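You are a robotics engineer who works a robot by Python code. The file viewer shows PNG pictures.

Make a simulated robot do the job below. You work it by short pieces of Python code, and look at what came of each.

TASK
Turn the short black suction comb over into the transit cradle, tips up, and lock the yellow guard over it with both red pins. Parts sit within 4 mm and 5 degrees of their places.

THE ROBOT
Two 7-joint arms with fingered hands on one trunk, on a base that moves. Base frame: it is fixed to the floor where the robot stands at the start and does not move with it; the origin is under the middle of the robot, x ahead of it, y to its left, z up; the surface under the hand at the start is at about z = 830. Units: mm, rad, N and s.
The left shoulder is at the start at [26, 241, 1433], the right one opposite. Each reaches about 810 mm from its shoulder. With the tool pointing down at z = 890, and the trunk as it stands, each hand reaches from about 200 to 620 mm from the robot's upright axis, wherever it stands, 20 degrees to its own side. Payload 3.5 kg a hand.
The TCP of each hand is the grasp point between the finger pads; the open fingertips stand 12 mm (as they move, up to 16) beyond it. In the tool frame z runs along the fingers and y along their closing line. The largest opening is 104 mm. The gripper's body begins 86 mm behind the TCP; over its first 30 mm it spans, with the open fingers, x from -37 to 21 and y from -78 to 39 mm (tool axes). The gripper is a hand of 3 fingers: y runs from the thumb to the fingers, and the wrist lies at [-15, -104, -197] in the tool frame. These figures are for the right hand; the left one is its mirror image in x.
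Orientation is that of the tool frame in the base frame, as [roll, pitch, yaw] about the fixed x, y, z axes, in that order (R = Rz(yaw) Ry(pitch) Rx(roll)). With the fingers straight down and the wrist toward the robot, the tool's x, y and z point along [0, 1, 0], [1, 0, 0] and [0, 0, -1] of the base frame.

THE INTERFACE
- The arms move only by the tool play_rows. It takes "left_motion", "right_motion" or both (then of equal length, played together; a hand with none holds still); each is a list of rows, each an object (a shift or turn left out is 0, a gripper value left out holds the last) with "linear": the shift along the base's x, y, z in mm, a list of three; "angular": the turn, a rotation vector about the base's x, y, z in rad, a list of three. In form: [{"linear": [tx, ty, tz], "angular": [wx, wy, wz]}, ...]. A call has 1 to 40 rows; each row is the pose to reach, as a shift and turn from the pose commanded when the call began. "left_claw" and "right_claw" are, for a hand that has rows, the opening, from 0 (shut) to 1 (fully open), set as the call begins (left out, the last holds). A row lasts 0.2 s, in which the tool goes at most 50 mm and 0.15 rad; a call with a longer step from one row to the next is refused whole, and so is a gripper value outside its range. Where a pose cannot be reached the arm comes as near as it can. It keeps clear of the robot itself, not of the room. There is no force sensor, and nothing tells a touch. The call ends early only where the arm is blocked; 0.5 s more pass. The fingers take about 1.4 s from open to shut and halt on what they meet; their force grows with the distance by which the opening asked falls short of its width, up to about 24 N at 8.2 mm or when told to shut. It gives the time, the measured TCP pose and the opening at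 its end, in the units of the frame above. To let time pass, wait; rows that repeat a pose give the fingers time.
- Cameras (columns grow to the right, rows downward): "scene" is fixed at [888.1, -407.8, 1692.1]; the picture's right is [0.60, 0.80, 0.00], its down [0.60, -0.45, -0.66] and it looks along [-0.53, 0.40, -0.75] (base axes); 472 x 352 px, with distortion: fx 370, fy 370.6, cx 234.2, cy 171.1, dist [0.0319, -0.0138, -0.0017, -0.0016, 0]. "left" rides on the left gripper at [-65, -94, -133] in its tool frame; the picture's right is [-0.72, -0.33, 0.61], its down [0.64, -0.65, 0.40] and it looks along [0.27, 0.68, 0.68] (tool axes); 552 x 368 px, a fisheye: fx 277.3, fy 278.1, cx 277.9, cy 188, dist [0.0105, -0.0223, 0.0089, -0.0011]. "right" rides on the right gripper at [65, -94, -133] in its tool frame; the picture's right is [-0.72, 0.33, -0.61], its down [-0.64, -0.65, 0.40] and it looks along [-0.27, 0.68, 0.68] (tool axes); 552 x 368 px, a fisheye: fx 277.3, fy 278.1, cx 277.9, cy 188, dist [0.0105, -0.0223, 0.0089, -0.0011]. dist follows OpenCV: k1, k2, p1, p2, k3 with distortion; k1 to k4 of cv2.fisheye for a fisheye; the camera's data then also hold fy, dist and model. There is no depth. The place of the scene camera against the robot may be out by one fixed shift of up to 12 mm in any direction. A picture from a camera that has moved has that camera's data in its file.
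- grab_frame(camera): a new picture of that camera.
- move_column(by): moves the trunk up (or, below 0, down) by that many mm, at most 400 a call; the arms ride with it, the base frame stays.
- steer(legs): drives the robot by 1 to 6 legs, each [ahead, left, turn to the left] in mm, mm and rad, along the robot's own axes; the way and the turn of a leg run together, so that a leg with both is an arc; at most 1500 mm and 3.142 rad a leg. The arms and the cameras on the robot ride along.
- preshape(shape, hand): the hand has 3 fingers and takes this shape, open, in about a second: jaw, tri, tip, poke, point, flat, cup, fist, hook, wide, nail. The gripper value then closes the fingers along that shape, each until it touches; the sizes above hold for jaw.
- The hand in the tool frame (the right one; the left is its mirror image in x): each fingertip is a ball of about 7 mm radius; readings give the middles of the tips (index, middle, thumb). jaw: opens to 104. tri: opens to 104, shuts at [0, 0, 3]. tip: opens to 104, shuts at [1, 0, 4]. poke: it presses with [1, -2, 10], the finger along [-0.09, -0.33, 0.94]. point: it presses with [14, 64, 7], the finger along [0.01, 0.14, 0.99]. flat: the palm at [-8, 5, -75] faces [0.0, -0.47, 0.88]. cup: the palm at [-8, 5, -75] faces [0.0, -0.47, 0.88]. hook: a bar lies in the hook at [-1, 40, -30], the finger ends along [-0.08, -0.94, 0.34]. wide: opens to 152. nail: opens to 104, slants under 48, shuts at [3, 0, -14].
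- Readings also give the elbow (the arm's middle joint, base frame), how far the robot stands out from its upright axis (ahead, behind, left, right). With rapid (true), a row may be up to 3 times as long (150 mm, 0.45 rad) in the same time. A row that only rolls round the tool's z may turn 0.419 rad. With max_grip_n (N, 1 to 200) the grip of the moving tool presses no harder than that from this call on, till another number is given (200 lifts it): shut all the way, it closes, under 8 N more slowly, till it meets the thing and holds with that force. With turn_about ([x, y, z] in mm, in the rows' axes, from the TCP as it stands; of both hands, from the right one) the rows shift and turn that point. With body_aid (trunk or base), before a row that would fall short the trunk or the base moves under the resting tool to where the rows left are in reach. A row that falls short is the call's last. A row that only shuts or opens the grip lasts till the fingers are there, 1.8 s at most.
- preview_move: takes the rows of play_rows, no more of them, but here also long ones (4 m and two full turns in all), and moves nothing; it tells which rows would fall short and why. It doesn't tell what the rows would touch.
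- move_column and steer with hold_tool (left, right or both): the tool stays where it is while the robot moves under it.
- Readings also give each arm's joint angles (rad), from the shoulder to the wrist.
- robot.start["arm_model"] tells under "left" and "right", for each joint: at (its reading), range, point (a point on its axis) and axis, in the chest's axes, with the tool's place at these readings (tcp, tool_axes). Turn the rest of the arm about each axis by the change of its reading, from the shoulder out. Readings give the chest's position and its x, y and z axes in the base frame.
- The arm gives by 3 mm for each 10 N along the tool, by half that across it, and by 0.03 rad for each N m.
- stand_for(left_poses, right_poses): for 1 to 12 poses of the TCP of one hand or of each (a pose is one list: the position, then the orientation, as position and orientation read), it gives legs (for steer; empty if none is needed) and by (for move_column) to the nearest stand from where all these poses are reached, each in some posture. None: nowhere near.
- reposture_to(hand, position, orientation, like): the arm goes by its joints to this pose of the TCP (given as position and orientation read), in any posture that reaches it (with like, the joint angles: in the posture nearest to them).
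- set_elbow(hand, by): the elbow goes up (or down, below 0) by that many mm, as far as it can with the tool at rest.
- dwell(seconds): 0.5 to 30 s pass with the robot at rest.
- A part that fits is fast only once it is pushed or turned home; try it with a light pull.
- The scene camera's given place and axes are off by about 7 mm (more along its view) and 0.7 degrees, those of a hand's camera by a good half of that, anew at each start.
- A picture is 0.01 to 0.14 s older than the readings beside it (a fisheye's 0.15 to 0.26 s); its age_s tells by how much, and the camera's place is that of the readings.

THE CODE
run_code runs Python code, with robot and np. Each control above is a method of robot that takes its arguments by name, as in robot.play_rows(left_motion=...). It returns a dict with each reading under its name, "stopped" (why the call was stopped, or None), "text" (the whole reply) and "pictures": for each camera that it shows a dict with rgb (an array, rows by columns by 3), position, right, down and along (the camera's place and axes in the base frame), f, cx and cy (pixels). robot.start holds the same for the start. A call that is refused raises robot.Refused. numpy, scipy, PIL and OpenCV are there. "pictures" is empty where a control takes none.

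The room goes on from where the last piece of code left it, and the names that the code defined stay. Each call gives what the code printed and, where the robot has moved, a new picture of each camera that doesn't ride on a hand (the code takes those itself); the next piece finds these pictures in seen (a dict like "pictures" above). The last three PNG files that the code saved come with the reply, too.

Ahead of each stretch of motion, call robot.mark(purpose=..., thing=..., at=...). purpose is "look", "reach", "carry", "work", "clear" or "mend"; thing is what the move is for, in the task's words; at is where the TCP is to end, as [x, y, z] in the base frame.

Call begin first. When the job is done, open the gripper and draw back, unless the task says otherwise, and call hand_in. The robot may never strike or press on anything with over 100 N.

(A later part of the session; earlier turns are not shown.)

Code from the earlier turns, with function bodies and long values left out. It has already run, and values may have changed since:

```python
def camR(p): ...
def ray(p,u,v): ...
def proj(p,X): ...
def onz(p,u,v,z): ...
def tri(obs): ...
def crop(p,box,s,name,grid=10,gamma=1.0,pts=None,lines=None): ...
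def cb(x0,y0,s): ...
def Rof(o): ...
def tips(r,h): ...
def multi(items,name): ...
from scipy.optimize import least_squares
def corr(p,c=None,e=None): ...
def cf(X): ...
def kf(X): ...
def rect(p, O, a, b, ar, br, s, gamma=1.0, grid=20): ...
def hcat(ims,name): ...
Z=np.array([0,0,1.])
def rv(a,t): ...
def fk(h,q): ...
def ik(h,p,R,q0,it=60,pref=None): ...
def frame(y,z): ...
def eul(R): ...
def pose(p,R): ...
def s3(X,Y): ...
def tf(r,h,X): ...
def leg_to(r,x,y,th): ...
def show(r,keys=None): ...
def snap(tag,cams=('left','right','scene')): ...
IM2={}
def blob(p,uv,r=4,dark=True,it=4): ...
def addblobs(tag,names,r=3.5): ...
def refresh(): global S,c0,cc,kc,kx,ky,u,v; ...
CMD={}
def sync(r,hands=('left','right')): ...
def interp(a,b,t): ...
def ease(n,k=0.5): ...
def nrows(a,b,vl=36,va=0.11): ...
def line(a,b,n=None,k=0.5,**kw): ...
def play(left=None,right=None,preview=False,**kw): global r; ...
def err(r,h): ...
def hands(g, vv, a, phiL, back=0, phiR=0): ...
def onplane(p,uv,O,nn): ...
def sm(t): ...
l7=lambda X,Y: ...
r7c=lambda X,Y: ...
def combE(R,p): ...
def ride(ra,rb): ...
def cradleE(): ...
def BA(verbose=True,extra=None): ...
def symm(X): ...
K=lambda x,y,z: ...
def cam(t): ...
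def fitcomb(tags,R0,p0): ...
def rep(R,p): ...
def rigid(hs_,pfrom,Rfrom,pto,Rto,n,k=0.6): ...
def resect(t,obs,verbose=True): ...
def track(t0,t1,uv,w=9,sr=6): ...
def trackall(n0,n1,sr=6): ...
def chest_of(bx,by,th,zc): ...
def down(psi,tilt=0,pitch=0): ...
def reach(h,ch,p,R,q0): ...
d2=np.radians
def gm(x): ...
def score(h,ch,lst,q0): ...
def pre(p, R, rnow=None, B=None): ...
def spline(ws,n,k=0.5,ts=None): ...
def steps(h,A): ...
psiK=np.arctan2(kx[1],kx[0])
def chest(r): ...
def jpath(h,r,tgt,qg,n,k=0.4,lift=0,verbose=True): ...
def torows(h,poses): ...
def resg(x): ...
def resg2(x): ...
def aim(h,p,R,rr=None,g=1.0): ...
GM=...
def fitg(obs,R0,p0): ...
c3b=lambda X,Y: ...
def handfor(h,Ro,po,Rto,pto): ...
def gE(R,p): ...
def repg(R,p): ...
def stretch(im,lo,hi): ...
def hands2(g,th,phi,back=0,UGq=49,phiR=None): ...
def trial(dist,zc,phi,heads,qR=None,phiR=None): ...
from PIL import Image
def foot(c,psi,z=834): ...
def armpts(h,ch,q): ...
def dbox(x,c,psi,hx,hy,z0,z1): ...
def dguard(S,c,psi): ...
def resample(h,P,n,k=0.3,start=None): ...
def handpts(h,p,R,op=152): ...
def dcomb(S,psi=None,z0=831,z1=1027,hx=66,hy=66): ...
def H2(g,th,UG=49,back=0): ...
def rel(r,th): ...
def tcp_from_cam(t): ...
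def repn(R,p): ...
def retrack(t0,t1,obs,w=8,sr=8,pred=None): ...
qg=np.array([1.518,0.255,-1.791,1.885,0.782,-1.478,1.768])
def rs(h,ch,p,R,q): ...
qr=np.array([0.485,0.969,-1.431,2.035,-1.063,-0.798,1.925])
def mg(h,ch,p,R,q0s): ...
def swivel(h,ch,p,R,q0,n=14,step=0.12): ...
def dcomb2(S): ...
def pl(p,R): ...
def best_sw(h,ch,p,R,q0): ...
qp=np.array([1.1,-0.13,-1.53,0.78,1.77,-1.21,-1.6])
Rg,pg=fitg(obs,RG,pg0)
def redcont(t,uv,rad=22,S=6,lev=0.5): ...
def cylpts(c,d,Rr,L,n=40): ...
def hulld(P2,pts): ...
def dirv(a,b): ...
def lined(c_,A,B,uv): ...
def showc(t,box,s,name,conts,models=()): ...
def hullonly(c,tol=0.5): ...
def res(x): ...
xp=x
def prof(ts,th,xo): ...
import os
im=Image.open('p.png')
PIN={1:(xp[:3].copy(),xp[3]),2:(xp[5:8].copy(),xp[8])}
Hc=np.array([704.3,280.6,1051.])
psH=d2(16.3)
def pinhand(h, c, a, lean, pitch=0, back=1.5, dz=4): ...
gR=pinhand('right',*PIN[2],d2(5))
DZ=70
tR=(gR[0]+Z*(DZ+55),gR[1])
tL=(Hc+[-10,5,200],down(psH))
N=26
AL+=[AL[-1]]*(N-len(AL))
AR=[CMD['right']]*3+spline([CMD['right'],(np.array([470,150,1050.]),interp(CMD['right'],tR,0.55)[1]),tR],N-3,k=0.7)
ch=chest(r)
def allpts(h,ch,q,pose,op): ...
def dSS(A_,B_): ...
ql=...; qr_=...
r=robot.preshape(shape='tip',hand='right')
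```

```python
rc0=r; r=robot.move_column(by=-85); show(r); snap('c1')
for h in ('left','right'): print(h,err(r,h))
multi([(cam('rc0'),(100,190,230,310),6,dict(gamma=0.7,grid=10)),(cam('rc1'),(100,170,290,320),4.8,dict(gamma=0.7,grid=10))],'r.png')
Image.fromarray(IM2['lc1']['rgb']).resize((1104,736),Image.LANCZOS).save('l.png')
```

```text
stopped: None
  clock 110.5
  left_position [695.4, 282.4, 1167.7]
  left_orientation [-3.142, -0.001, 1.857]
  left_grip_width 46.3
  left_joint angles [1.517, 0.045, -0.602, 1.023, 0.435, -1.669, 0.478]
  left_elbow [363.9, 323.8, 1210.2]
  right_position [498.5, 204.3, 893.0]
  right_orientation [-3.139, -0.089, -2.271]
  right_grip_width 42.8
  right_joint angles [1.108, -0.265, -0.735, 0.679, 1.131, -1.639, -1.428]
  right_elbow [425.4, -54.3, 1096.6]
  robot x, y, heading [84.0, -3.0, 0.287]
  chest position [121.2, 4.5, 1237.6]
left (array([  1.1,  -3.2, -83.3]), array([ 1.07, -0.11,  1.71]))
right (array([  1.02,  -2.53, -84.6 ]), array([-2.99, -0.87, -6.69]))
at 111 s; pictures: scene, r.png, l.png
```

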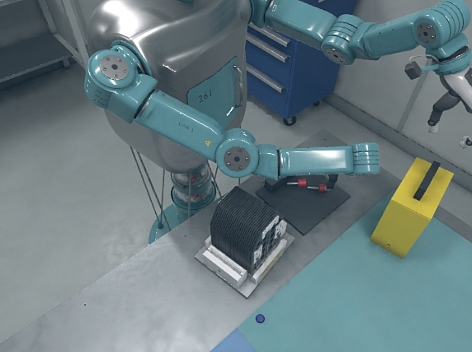

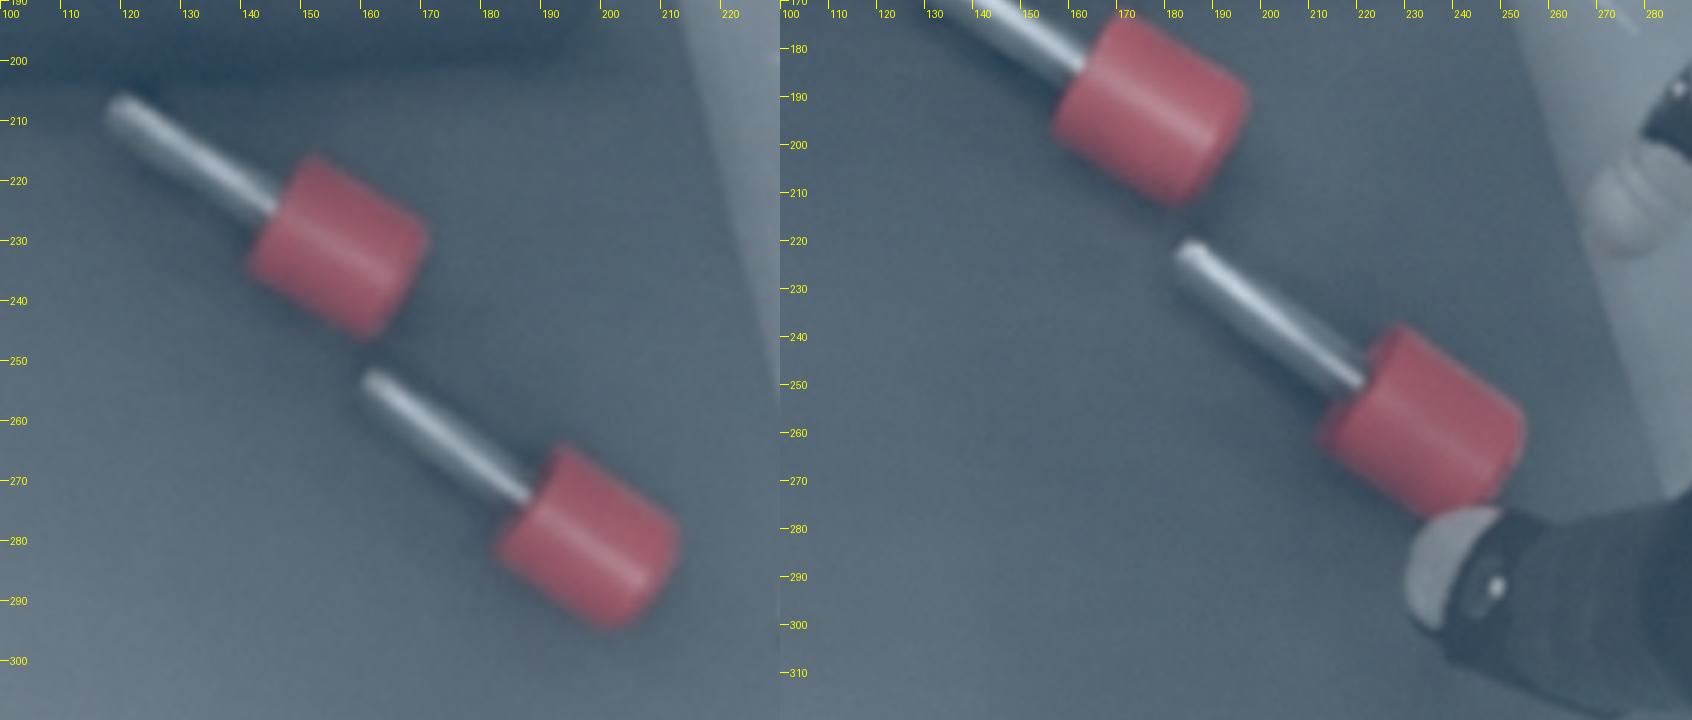

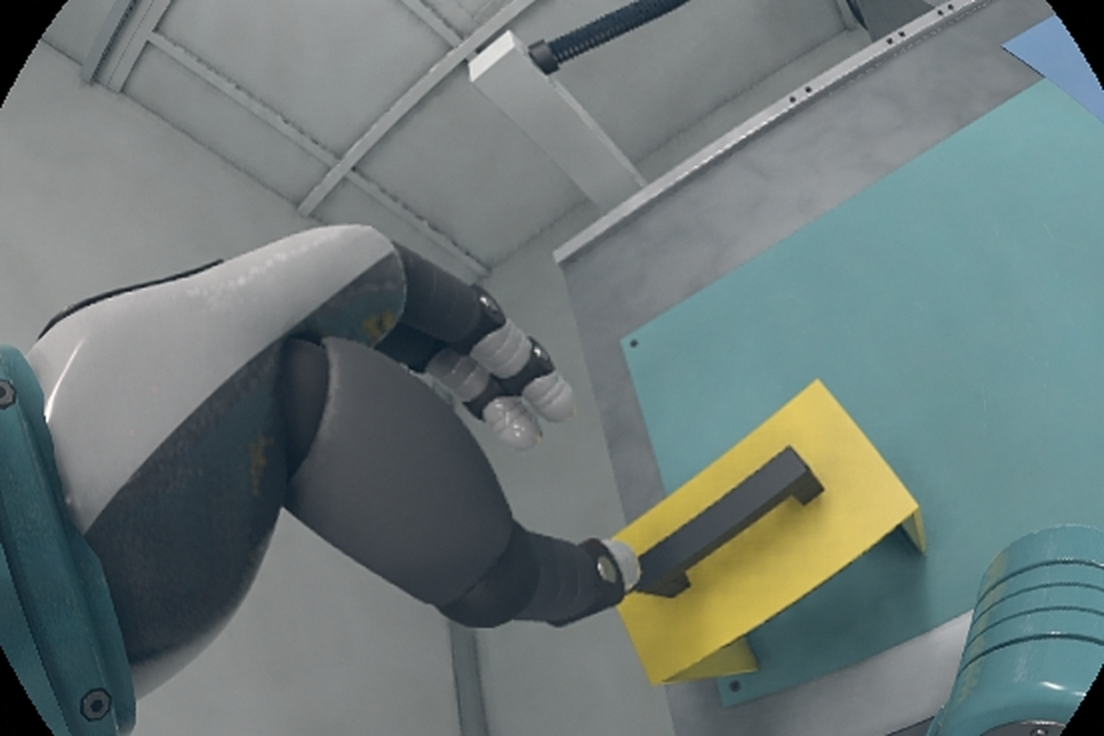

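```python
C2={'rc0':hullonly(redcont('rc0',(198,280),26,lev=0.45),0.6),'rc1':hullonly(redcont('rc1',(234,261),32,lev=0.45),0.6)}
C2['rc1']=C2['rc1'][C2['rc1'][:,1]<273.5]
C1={'rc0':hullonly(redcont('rc0',(156,231),24,lev=0.45),0.6),'rc1':hullonly(redcont('rc1',(177,193),32,lev=0.45),0.6)}
T2={'rc0':(161,252.7),'rc1':(183.6,221.7)}; T1={'rc0':(118.8,207)}
def fitpin(C,T,x0,fixRL=None,zp=None):
    def res(x):
        c=x[:3];d=dirv(x[3],x[4]);out=[]
        Rr,L=fixRL or x[5:7]
        for t in C:
            out.append(0.4*(hulld(proj(cam(t),cylpts(c,d,Rr,L)),C[t])-0.2))
            if t in T: out.append(proj(cam(t),c+d*x[7])[0]-T[t])
        out.append([(x[5]-11)/1,(x[6]-22)/3,(x[7]-45)/3])
        if zp is not None: out.append([(c[2]-zp)/1.5*0.3,x[4]/0.03*0.3])
        return np.concatenate(out)
    s=least_squares(res,x0,loss='soft_l1',f_scale=0.2,x_scale=[1,1,1,.02,.02,1,1,1]); x=s.x
    print(x[:3].round(1),np.degrees(x[3:5]).round(1),x[5:].round(1),'rms',round(np.sqrt(np.mean(s.fun**2))/0.4,2)); return x
x20=np.r_[PIN[2][0],PIN[2][1],0,11,22,45]; x10=np.r_[PIN[1][0],PIN[1][1],0,11,22,45]
x2=fitpin(C2,T2,x20,zp=848.5); x1=fitpin(C1,T1,x10,zp=848.5)
for t in C2: fitpin({t:C2[t]},T2,x20,zp=848.5); fitpin({t:C1[t]},T1,x10,zp=848.5)
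mods=[np.r_[cylpts(x_[:3],dirv(*x_[3:5]),x_[5],x_[6]),[x_[:3]+dirv(*x_[3:5])*x_[7]]] for x_ in (x1,x2)]
showc('rc1',(120,150,300,310),6,'r.png',[C1['rc1'],C2['rc1']],mods+[tips(r,'right')])
S,W=armpts('right',chest(r),np.array(r['right_joint angles'])); print(round(dcomb2(S)),kf(W[3]),kf(W[5]))
```

```text
[496.6 206.9 845.2] [-130.7    1.3] [11.1 23.  45.5] rms 0.51
[444.7 170.5 846.1] [-123.8    0.3] [11.1 24.5 44.2] rms 0.72
[497.4 206.  848.4] [-131.4    1.1] [11.  22.5 44.7] rms 0.35
[446.1 170.9 848.6] [-124.   -0.] [11.  24.3 44.8] rms 0.41
[497.1 205.  848.4] [-130.3    1.9] [11.  22.6 44.6] rms 0.26
[445.7 169.2 848.7] [-122.6    0.4] [11.  24.4 45. ] rms 0.48
27 [ -76.46   56.87 1100.24] [ 146.83  225.21 1088.66]
at 111 s; pictures: r.png
```

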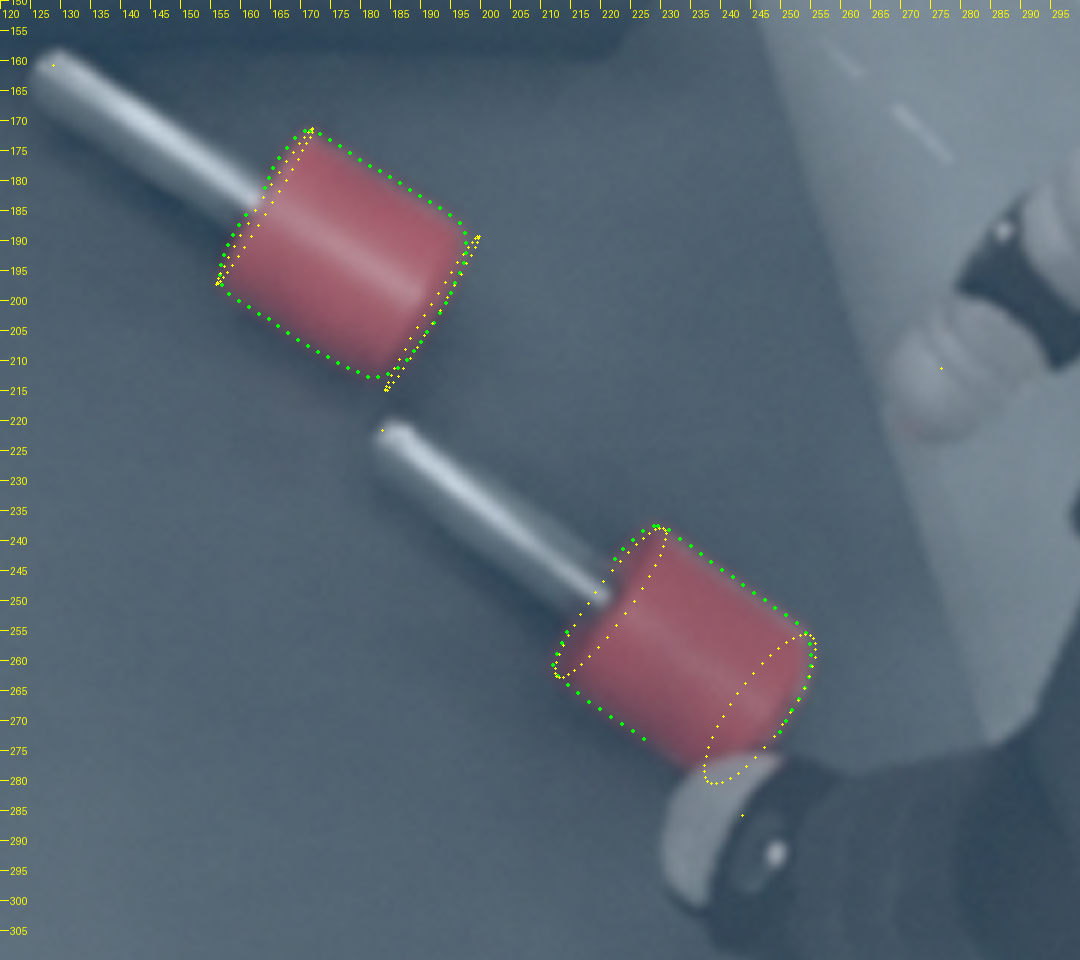

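```python
r=robot.set_elbow(hand='right',by=60); show(r); snap('c2',('right',))
sync(r)
PIN[2]=(np.array([497,205.6,847.5]),d2(-130.7)); PIN[1]=(np.array([445.4,169.9,847.5]),d2(-123.4))
def pinhand(h,c,a,lean,pitch=0,back=1.0):
    d=dirv(a,0)
    R=down(a-np.pi/2,tilt=lean) if h=='right' else down(a+np.pi/2,tilt=-lean)
    R=rv(d,pitch)@R
    return (c-d*back-R@np.array([0,-0.8,3.6]),R)
gR=pinhand('right',*PIN[2],d2(5)); print(gR[0])
AR=line(CMD['right'],gR,6,k=0.9)
o=play(None,AR,preview=True)
C={'rc2':hullonly(redcont('rc2',(234,261),32,lev=0.45),0.6)}; C['rc2']=C['rc2'][C['rc2'][:,1]<272]; fitpin(C,{},x20,zp=847.5)
```

```text
stopped: None
  clock 112.2
  left_position [696.3, 285.0, 1165.5]
  left_orientation [-3.14, -0.001, 1.857]
  left_grip_width 46.3
  left_joint angles [1.517, 0.047, -0.604, 1.023, 0.436, -1.669, 0.478]
  left_elbow [363.3, 321.6, 1211.0]
  right_position [498.6, 205.6, 892.7]
  right_orientation [-3.14, -0.091, -2.27]
  right_grip_width 42.8
  right_joint angles [1.403, -0.147, -1.637, 0.684, 2.086, -1.302, -1.436]
  right_elbow [463.7, -74.2, 1154.2]
  robot x, y, heading [84.1, -2.9, 0.287]
  chest position [123.8, 5.3, 1236.1]
[497.25 207.12 851.09]
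every row is in reach
right fingertips at the last pose, as now bent (base frame): [[475.0, 226.0, 847.0], [508.0, 215.0, 897.0], [520.0, 188.0, 848.0]]
[497.4 204.9 847.6] [-130.     1.3] [11.  22.5 45. ] rms 0.29
at 112 s; pictures: scene
```

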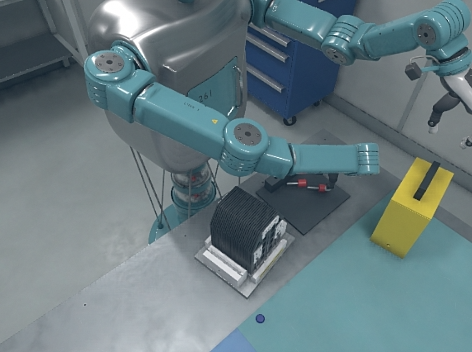

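```python
PIN[2]=(np.array([497.3,205.1,847.5]),d2(-130.3))
gR=pinhand('right',*PIN[2],d2(5))
play(None,line(CMD['right'],gR,6,k=0.9)); show(r); print(err(r,'right'),tips(r,'right')); snap('c3',('right',))
C={'rc3':hullonly(redcont('rc3',(280,243),36,lev=0.45),0.6)}
showc('rc3',(190,170,340,320),6,'r.png',[C['rc3']],[cylpts(PIN[2][0],dirv(PIN[2][1],0),11,23),tips(r,'right'),[PIN[2][0]+45*dirv(PIN[2][1],0)]])
```

```text
stopped: None
  clock 113.8
  left_position [696.2, 284.9, 1165.6]
  left_orientation [-3.14, -0.001, 1.857]
  left_grip_width 46.3
  left_joint angles [1.517, 0.047, -0.604, 1.023, 0.436, -1.669, 0.478]
  left_elbow [363.3, 321.6, 1211.0]
  right_position [496.2, 205.6, 849.3]
  right_orientation [3.141, -0.084, -2.27]
  right_grip_width 42.8
  right_joint angles [1.314, -0.225, -1.625, 0.497, 2.049, -1.299, -1.564]
  right_elbow [438.8, -53.0, 1130.0]
  robot x, y, heading [84.1, -2.9, 0.287]
  chest position [123.6, 5.3, 1236.1]
(array([-1.34, -1.02, -1.79]), array([ 2.88, -1.66,  4.11])) [[474.78 223.17 845.23]
 [507.6  212.74 896.39]
 [519.03 186.45 846.17]]
at 114 s; pictures: scene, r.png
```

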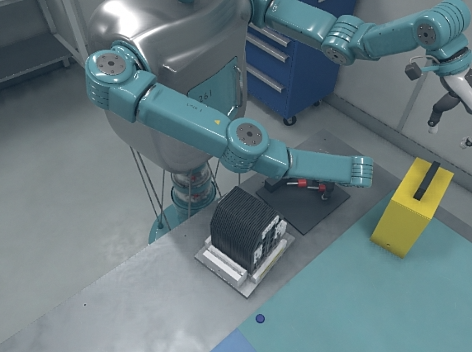

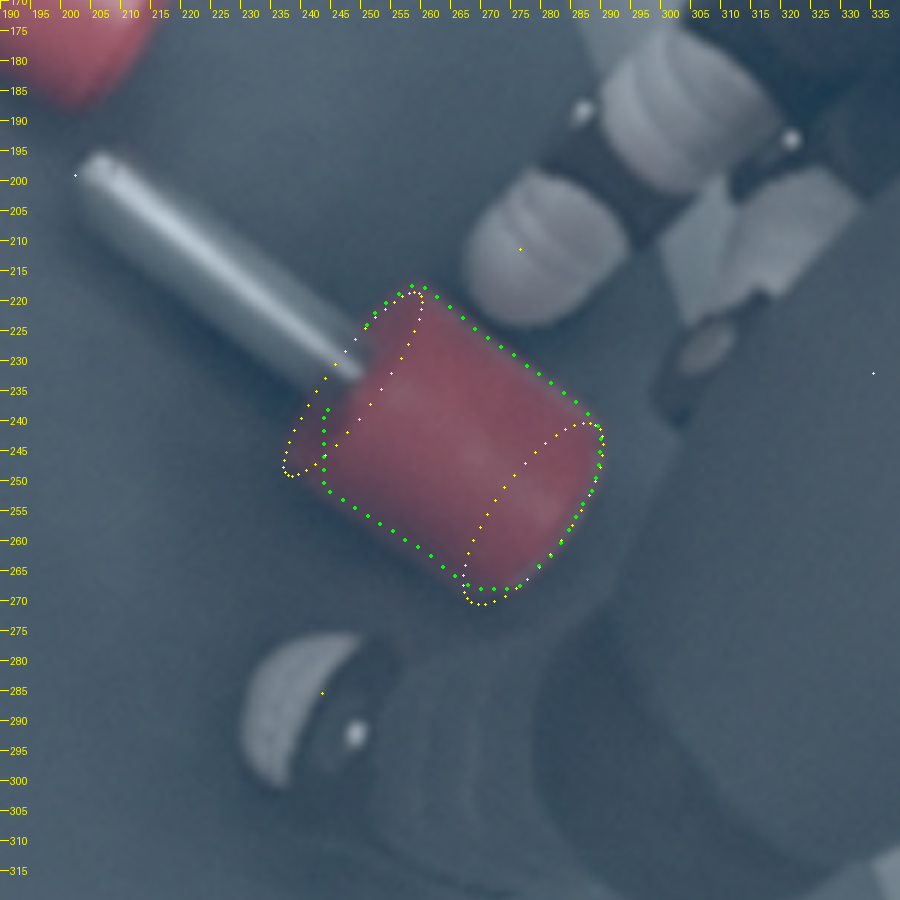

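```python
d=dirv(PIN[2][1],0); g2=(CMD['right'][0]-1.3*d+1.3*Z,CMD['right'][1])
play(None,[g2]*4,right_claw=0.0); show(r); print(err(r,'right'),r['right_fingertips']); snap('c4')
showc('rc4',(190,170,340,320),6,'r.png',[],[cylpts(PIN[2][0],dirv(PIN[2][1],0),11,23),tips(r,'right'),[PIN[2][0]+45*dirv(PIN[2][1],0)]])
crop(cam('lc4'),(295,180,475,355),6,'l.png',gamma=0.8,lines=gE(Rg,pg),pts=[pg+Rg@np.array(GM[k]) for k in ('hC','hD','hA','hB','pD')])
```

```text
stopped: None
  clock 115.0
  left_position [696.2, 284.9, 1165.6]
  left_orientation [-3.14, -0.001, 1.857]
  left_grip_width 46.3
  left_joint angles [1.517, 0.047, -0.604, 1.023, 0.436, -1.669, 0.478]
  left_elbow [363.3, 321.6, 1211.0]
  right_position [498.3, 206.5, 851.8]
  right_orientation [3.141, -0.082, -2.27]
  right_grip_width 13.2
  right_joint angles [1.318, -0.227, -1.623, 0.492, 2.049, -1.302, -1.562]
  right_elbow [440.3, -53.6, 1132.8]
  robot x, y, heading [84.1, -2.9, 0.287]
  chest position [123.6, 5.3, 1236.1]
(array([-0.08, -1.11, -0.59]), array([ 4.4 , -2.95,  4.11])) [[-0.2, 14.2, 4.7], [-8.8, -4.1, -48.0], [0.2, -18.9, 2.9]]
at 115 s; pictures: scene, r.png, l.png
```

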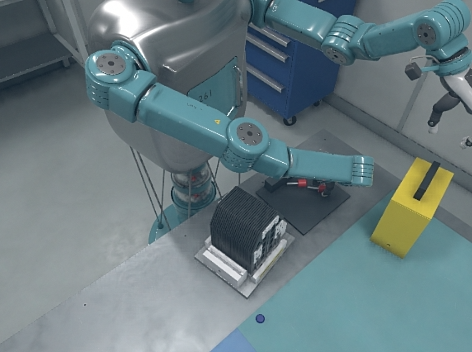

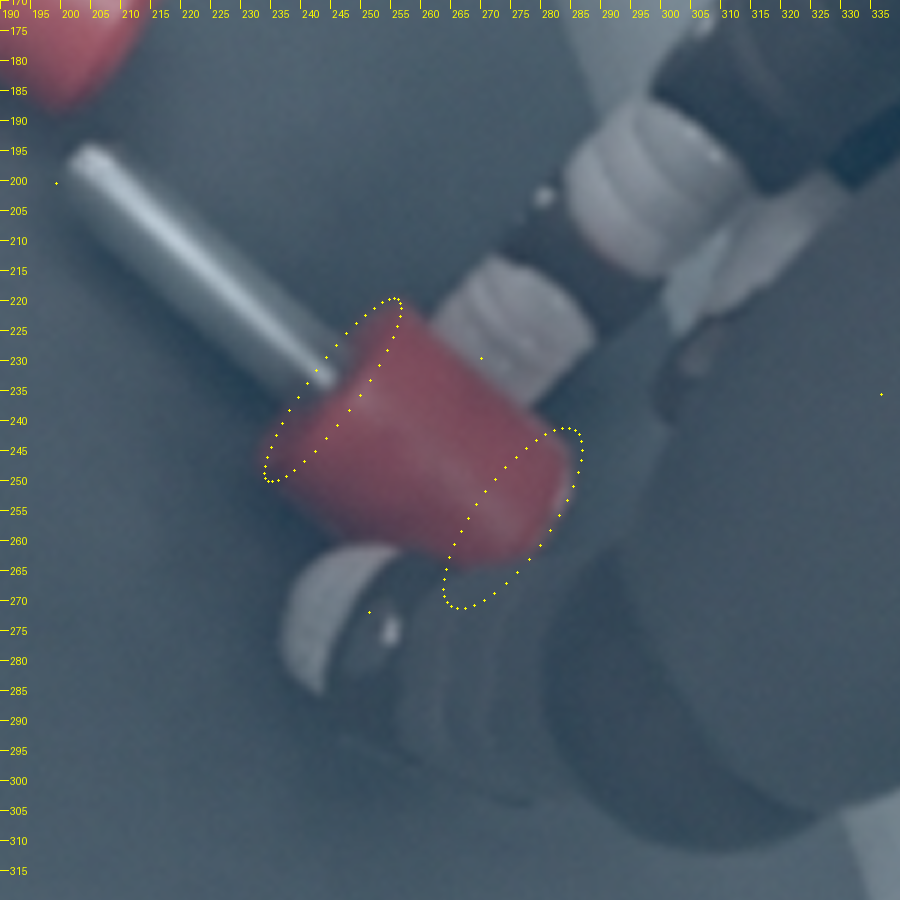

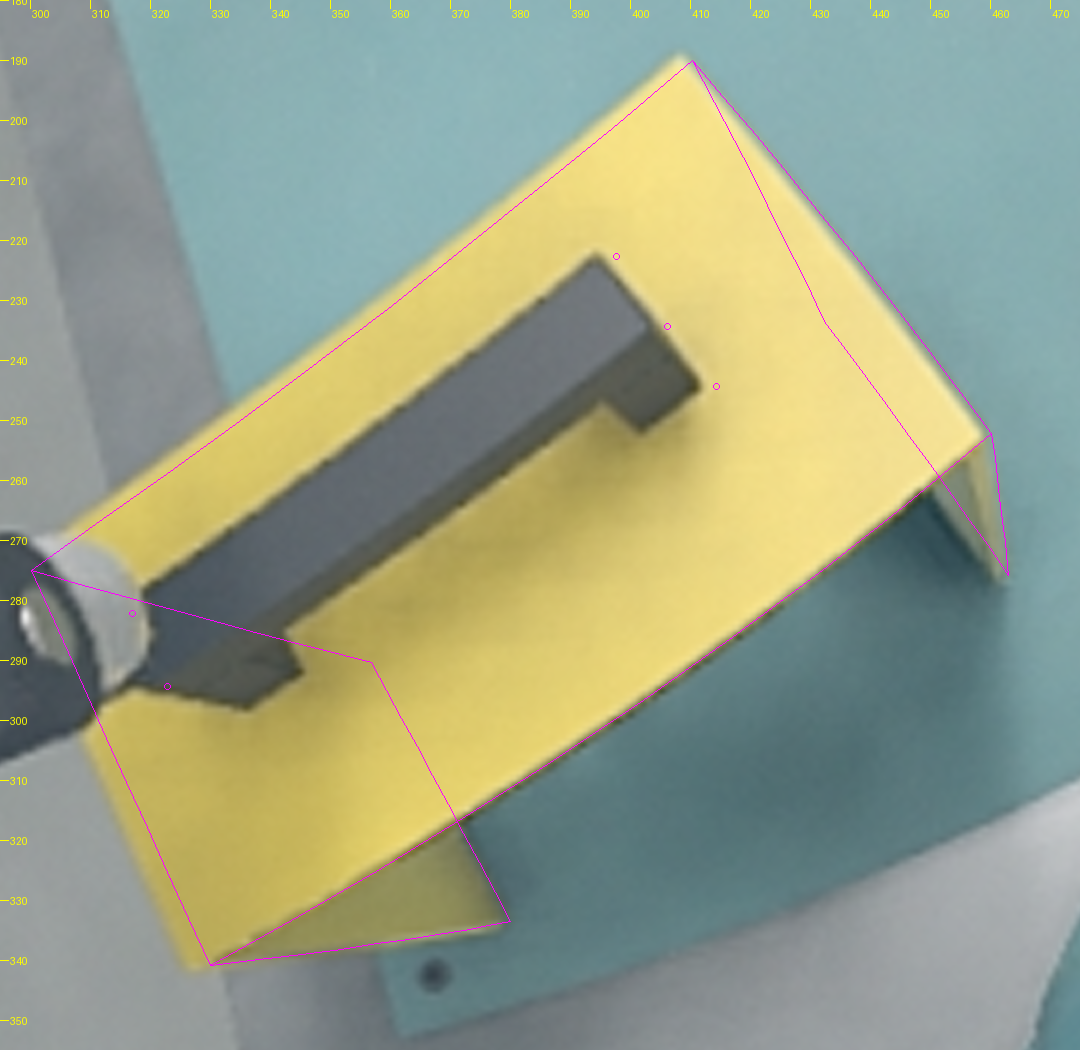

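```python
obs={'lc4':{'tC':(408.3,188.6),'tD':(459,252.5),'tA':(326.2,341),'fD':(462,276.5),'fA':(379.3,333.6),'hC':(394.5,222),'hD':(403.3,234.3),'pD':(412,244.3),'pA':(336.3,298.3)}}
Rg,pg=fitg(obs,Rg,pg); print(pg); repg(Rg,pg); hc=pg+Rg@[0,0,216.5]; print('handle',hc)
psH=np.arctan2(Rg[1,1],Rg[0,1]); print(np.degrees(psH))
print(tcp_from_cam('lc4')[0], CMD['left'][0])
```

```text
res [ 0.1  0.4 -0.2  0.1  0.   0.4  0.6 -0.5 -0.7  0.3  0.1  0.1 -0.1 -0.2  0.  -0.   0.2 -0.5]
[704.79 282.77 833.5 ]
guard in cradle [280.17 314.58 833.5 ] rot mrad [ 0.56 -4.39 28.17]
handle [ 703.91  282.4  1050.  ]
15.982497086954305
[ 694.85  285.1  1167.03] [ 696.3  285.  1165.5]
at 115 s; pictures: none, as the robot has not moved
```

```python
psH=d2(16.1); gL=(np.array([704.6,281.9,1051.5]),down(psH))
c0=CMD['right']
eR=(np.array([600,-165,1062.]),down(d2(31),tilt=d2(5)))
ws=[c0,(c0[0]+[-2,-3,55],c0[1]),(np.array([490,150,1000.]),down(d2(122),tilt=d2(5))),(np.array([505,30,1062.]),down(d2(88),tilt=d2(5))),(np.array([555,-90,1072.]),down(d2(55),tilt=d2(5))),eR]
N=28
AR=spline(ws,N,k=0.7)
AL=[CMD['left']]*14+spline([CMD['left'],(gL[0]+[-1,0.5,50],gL[1]),gL],N-14,k=0.9)
print(steps('left',AL),steps('right',AR))
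ch=chest(r); ql=np.array(r['left_joint angles']); qr_=np.array(r['right_joint angles'])
for i in range(1,N,2):
    ql,t1=reach('left',ch,*AL[i],ql); qr_,t2=reach('right',ch,*AR[i],qr_)
    SL=allpts('left',ch,ql,AL[i],46); SR=allpts('right',ch,qr_,AR[i],22)+[(AR[i][0]+AR[i][1]@[45,0,4],4)]
    print(i,AL[i][0].round(),AR[i][0].round(),'LR',round(dSS(SL,SR)),'Rguard',round(dguard(SR,Hc,psH)),'Rcomb',round(dcomb2(SR)),t1[:3],t2[:3],qr_.round(2))
o=play(AL,AR,preview=True)
```

```text
(np.float64(12.269914890444939), np.float64(0.0010545514282983477)) (np.float64(27.65682453174816), np.float64(0.10363210477072335))
1 [ 696.  285. 1166.] [498. 208. 873.] LR 100 Rguard 47 Rcomb 50 OK  OK  [ 1.28 -0.19 -1.37  0.61  1.79 -1.38 -1.45]
3 [ 696.  285. 1166.] [496. 205. 906.] LR 85 Rguard 68 Rcomb 59 OK  OK  [ 1.32 -0.12 -1.36  0.77  1.8  -1.4  -1.34]
5 [ 696.  285. 1166.] [494. 189. 948.] LR 88 Rguard 111 Rcomb 67 OK  OK  [ 1.35  0.05 -1.34  1.09  1.79 -1.35 -1.06]
7 [ 696.  285. 1166.] [490. 158. 992.] LR 79 Rguard 150 Rcomb 88 OK  OK  [ 1.39  0.23 -1.31  1.4   1.77 -1.29 -0.77]
9 [ 696.  285. 1166.] [ 490.  120. 1027.] LR 104 Rguard 176 Rcomb 117 OK  OK  [ 1.43  0.42 -1.28  1.66  1.74 -1.24 -0.51]
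11 [ 696.  285. 1166.] [ 493.   80. 1049.] LR 148 Rguard 194 Rcomb 108 OK  OK  [ 1.46  0.59 -1.26  1.86  1.69 -1.2  -0.26]
13 [ 696.  285. 1166.] [ 502.   39. 1060.] LR 173 Rguard 208 Rcomb 79 OK  OK  [ 1.47  0.76 -1.24  2.01  1.64 -1.16 -0.06]
15 [ 697.  285. 1159.] [ 516.   -4. 1067.] LR 195 Rguard 228 Rcomb 53 OK  OK  [ 1.47  0.93 -1.22  2.11  1.58 -1.14  0.1 ]
17 [ 699.  284. 1143.] [ 534.  -46. 1072.] LR 219 Rguard 250 Rcomb 47 OK  OK  [ 1.47  1.08 -1.2   2.18  1.54 -1.13  0.23]
19 [ 702.  283. 1121.] [ 552.  -84. 1072.] LR 243 Rguard 273 Rcomb 46 OK  OK  [ 1.46  1.2  -1.19  2.2   1.49 -1.11  0.33]
21 [ 704.  282. 1096.] [ 568. -114. 1070.] LR 265 Rguard 295 Rcomb 45 OK  OK  [ 1.44  1.28 -1.19  2.21  1.44 -1.1   0.43]
23 [ 705.  282. 1074.] [ 582. -137. 1067.] LR 282 Rguard 314 Rcomb 45 OK  OK  [ 1.43  1.34 -1.2   2.2   1.39 -1.1   0.51]
25 [ 705.  282. 1058.] [ 593. -154. 1064.] LR 297 Rguard 327 Rcomb 43 OK  OK  [ 1.42  1.37 -1.2   2.19  1.34 -1.1   0.58]
27 [ 705.  282. 1052.] [ 600. -165. 1062.] LR 306 Rguard 332 Rcomb 43 OK  OK  [ 1.42  1.39 -1.2   2.19  1.32 -1.1   0.62]
every row is in reach
left fingertips at the last pose, as now bent (base frame): [[734.0, 284.0, 1048.0], [729.0, 300.0, 1048.0], [674.0, 273.0, 1049.0]]
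right fingertips at the last pose, as now bent (base frame): [[611.0, -157.0, 1057.0], [603.0, -178.0, 1108.0], [583.0, -174.0, 1059.0]]
at 115 s; pictures: scene
```

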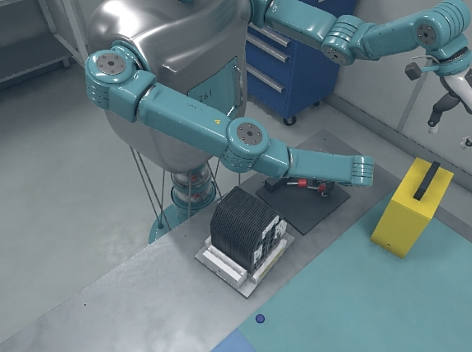

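```python
robot.mark(purpose="reach",thing="yellow guard (right hand brings the first red pin along)",at=[705,282,1052])
play(AL,AR); show(r); print(err(r,'left'),err(r,'right'),r['right_fingertips']); snap('c5')
multi([(cam('lc5'),(220,120,480,368),3.4,dict(gamma=0.8,lines=gE(Rg,pg),pts=[pg+Rg@np.array(GM[k]) for k in ('hC','hD','hA','hB','pD')])),(cam('rc5'),(190,170,320,300),5.5,dict(gamma=0.7))],'l.png')
```

```text
stopped: None
  clock 121.7
  left_position [704.2, 280.6, 1051.5]
  left_orientation [-3.141, -0.001, 1.849]
  left_grip_width 46.3
  left_joint angles [1.272, 0.061, -0.627, 1.086, 0.347, -1.497, 0.503]
  left_elbow [347.8, 321.4, 1137.1]
  right_position [598.6, -165.2, 1061.7]
  right_orientation [3.141, -0.082, 2.115]
  right_grip_width 13.5
  right_joint angles [1.976, 1.389, -1.824, 2.185, 1.339, -0.991, 0.648]
  right_elbow [368.6, -476.1, 1253.7]
  robot x, y, heading [84.1, -2.9, 0.287]
  chest position [122.4, 4.6, 1237.6]
(array([-0.4, -1.3,  0. ]), array([ 0.8 ,  0.85, -2.79])) (array([-1.4, -0.2, -0.3]), array([-4.21, -3.23,  3.1 ])) [[0.9, 12.4, 4.4], [-8.4, -2.0, -59.0], [0.7, -17.0, 3.2]]
at 122 s; pictures: scene, l.png
```

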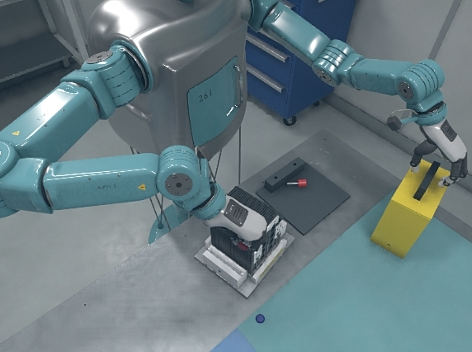

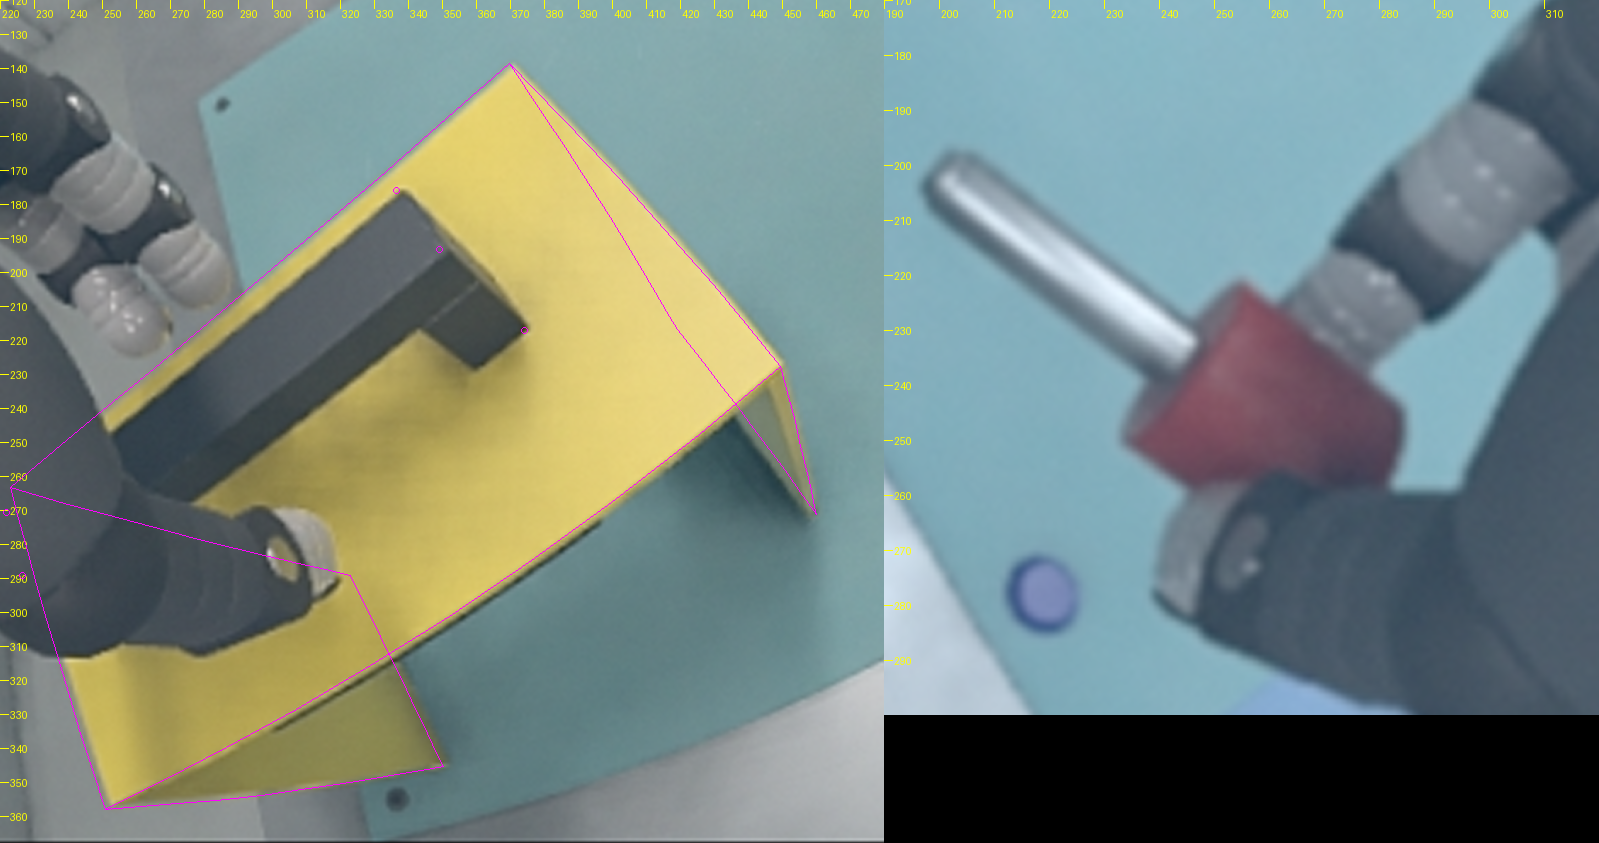

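```python
g2=(CMD['left'][0]+[0.2,0.8,0],CMD['left'][1])
play([g2]*4,None,left_claw=0.0); print(r['left_grip_width'],r['left_fingertips'],err(r,'left')); snap('c6',('left',))
assert 5<r['left_grip_width']<15
robot.mark(purpose="carry",thing="yellow guard",at=[float(x) for x in K(0,0,1067).round()])
r=robot.move_column(by=75); show(r); snap('c7')
multi([(cam('lc6'),(220,120,480,368),3,dict(gamma=0.8)),(cam('lc7'),(220,120,480,368),3,dict(gamma=0.8))],'l.png')
ch=chest(r)
for hd in (0.05,0,-0.05,-0.1):
    ch=chest_of(84,-3,hd,r['chest position'][2])
    print(hd,[round(float(mg('left',ch,P,down(d2(ps)),[qg])),2) for P,ps in [(K(0,0,1255),14.4),(K(0,0,1066),14.4),(np.array([445,170,851.]),-33),(K(0,114,872),14.4)]],round(float(mg('right',ch,K(0,-114,872),down(psiK),[qr])),2))
```

```text
9.1 [[-8.8, 10.0, 4.0], [12.2, 11.2, 4.8], [-0.8, -15.1, 2.9]] (array([ 0.5, -0.6,  1.3]), array([ 1.12, -0.29, -1.79]))
stopped: None
  clock 125.6
  left_position [704.9, 282.3, 1126.1]
  left_orientation [3.14, 0.0, 1.85]
  left_grip_width 8.8
  left_joint angles [1.22, -0.054, -0.419, 0.956, 0.162, -1.45, 0.367]
  left_elbow [338.4, 291.7, 1217.8]
  right_position [599.3, -163.5, 1135.9]
  right_orientation [-3.141, -0.082, 2.115]
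  right_grip_width 13.6
  right_joint angles [1.22, 1.318, -1.042, 2.122, 1.288, -1.141, 0.581]
  right_elbow [367.5, -472.3, 1287.3]
  robot x, y, heading [84.1, -2.9, 0.287]
  chest position [107.2, 1.2, 1314.0]
0.05 [0.23, 0.21, 0.5, 0.38] 0.61
0 [0.28, 0.26, 0.47, 0.35] 0.66
-0.05 [0.33, 0.31, 0.44, 0.33] 0.7
-0.1 [0.38, 0.36, 0.4, 0.31] 0.75
at 126 s; pictures: scene, l.png
```

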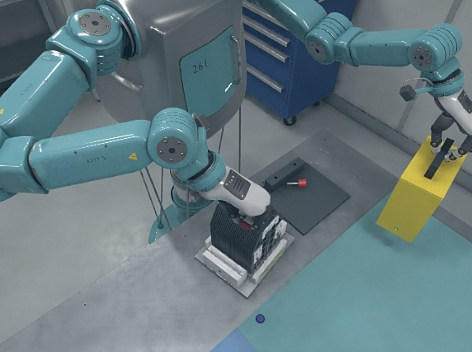

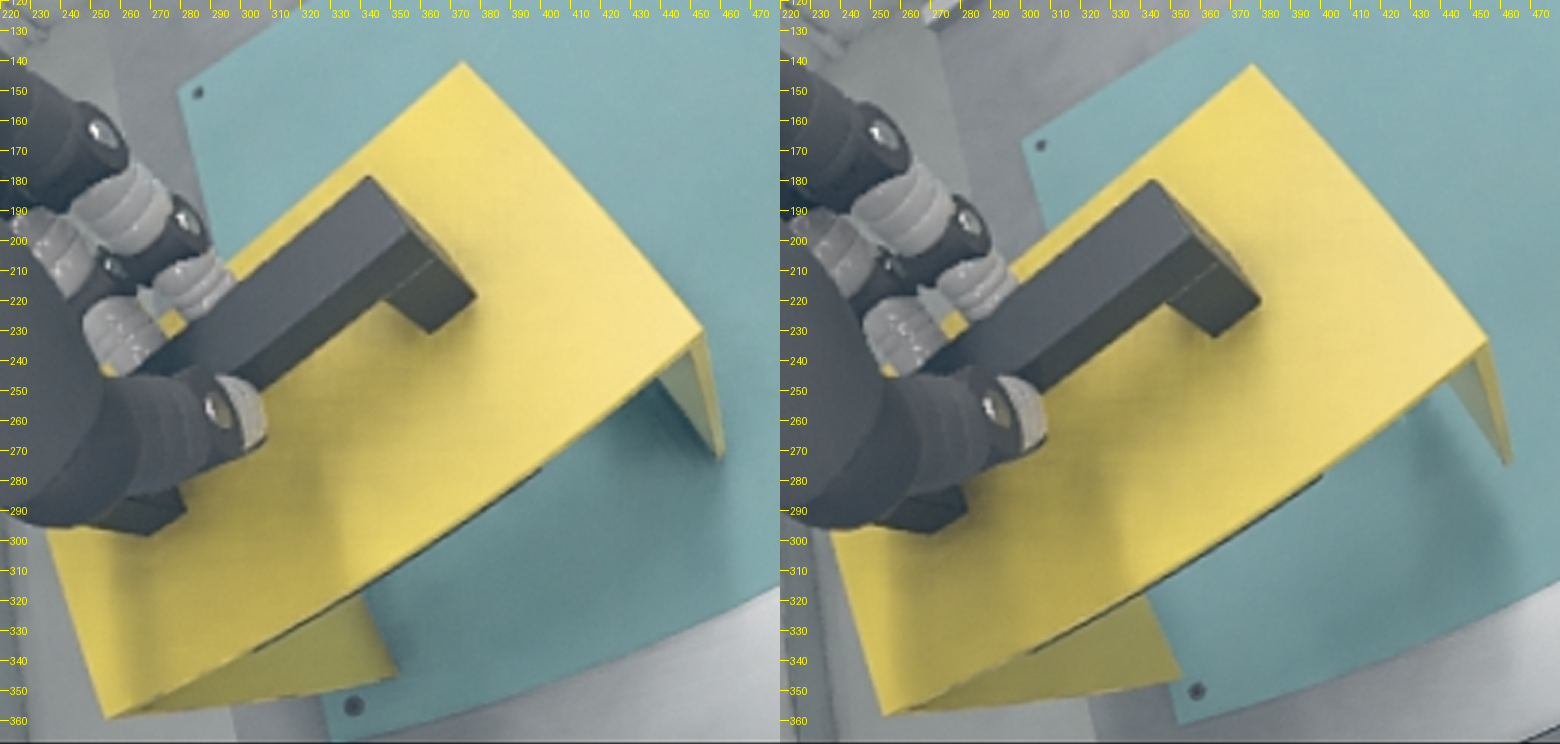

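```python
r=robot.steer(legs=[[0,0,-0.337]]); show(r); snap('c8'); sync(r)
for t in ('lc8','rc8'): print(tcp_from_cam(t)[0].round(1))
crop(cam('lc8'),(220,120,480,368),4.5,'l.png',gamma=0.8)
Image.fromarray(IM2['rc8']['rgb']).resize((1104,736),Image.LANCZOS).save('r.png')
Image.fromarray(IM2['sc8']['rgb']).resize((1416,1056),Image.LANCZOS).save('s.png')
```

```text
stopped: None
  clock 126.9
  left_position [763.8, 57.7, 1126.9]
  left_orientation [3.136, -0.004, 1.508]
  left_grip_width 8.8
  left_joint angles [1.223, -0.054, -0.421, 0.955, 0.162, -1.45, 0.368]
  left_elbow [425.4, 191.6, 1218.4]
  right_position [516.8, -327.5, 1136.6]
  right_orientation [3.141, -0.084, 1.773]
  right_grip_width 13.4
  right_joint angles [1.223, 1.319, -1.042, 2.124, 1.29, -1.14, 0.583]
  right_elbow [193.1, -540.8, 1284.5]
  robot x, y, heading [89.2, -2.9, -0.059]
  chest position [107.2, -8.0, 1314.2]
[ 764.1   58.7 1126.8]
[ 516.5 -328.2 1135.1]
at 127 s; pictures: scene, l.png, r.png, s.png
```

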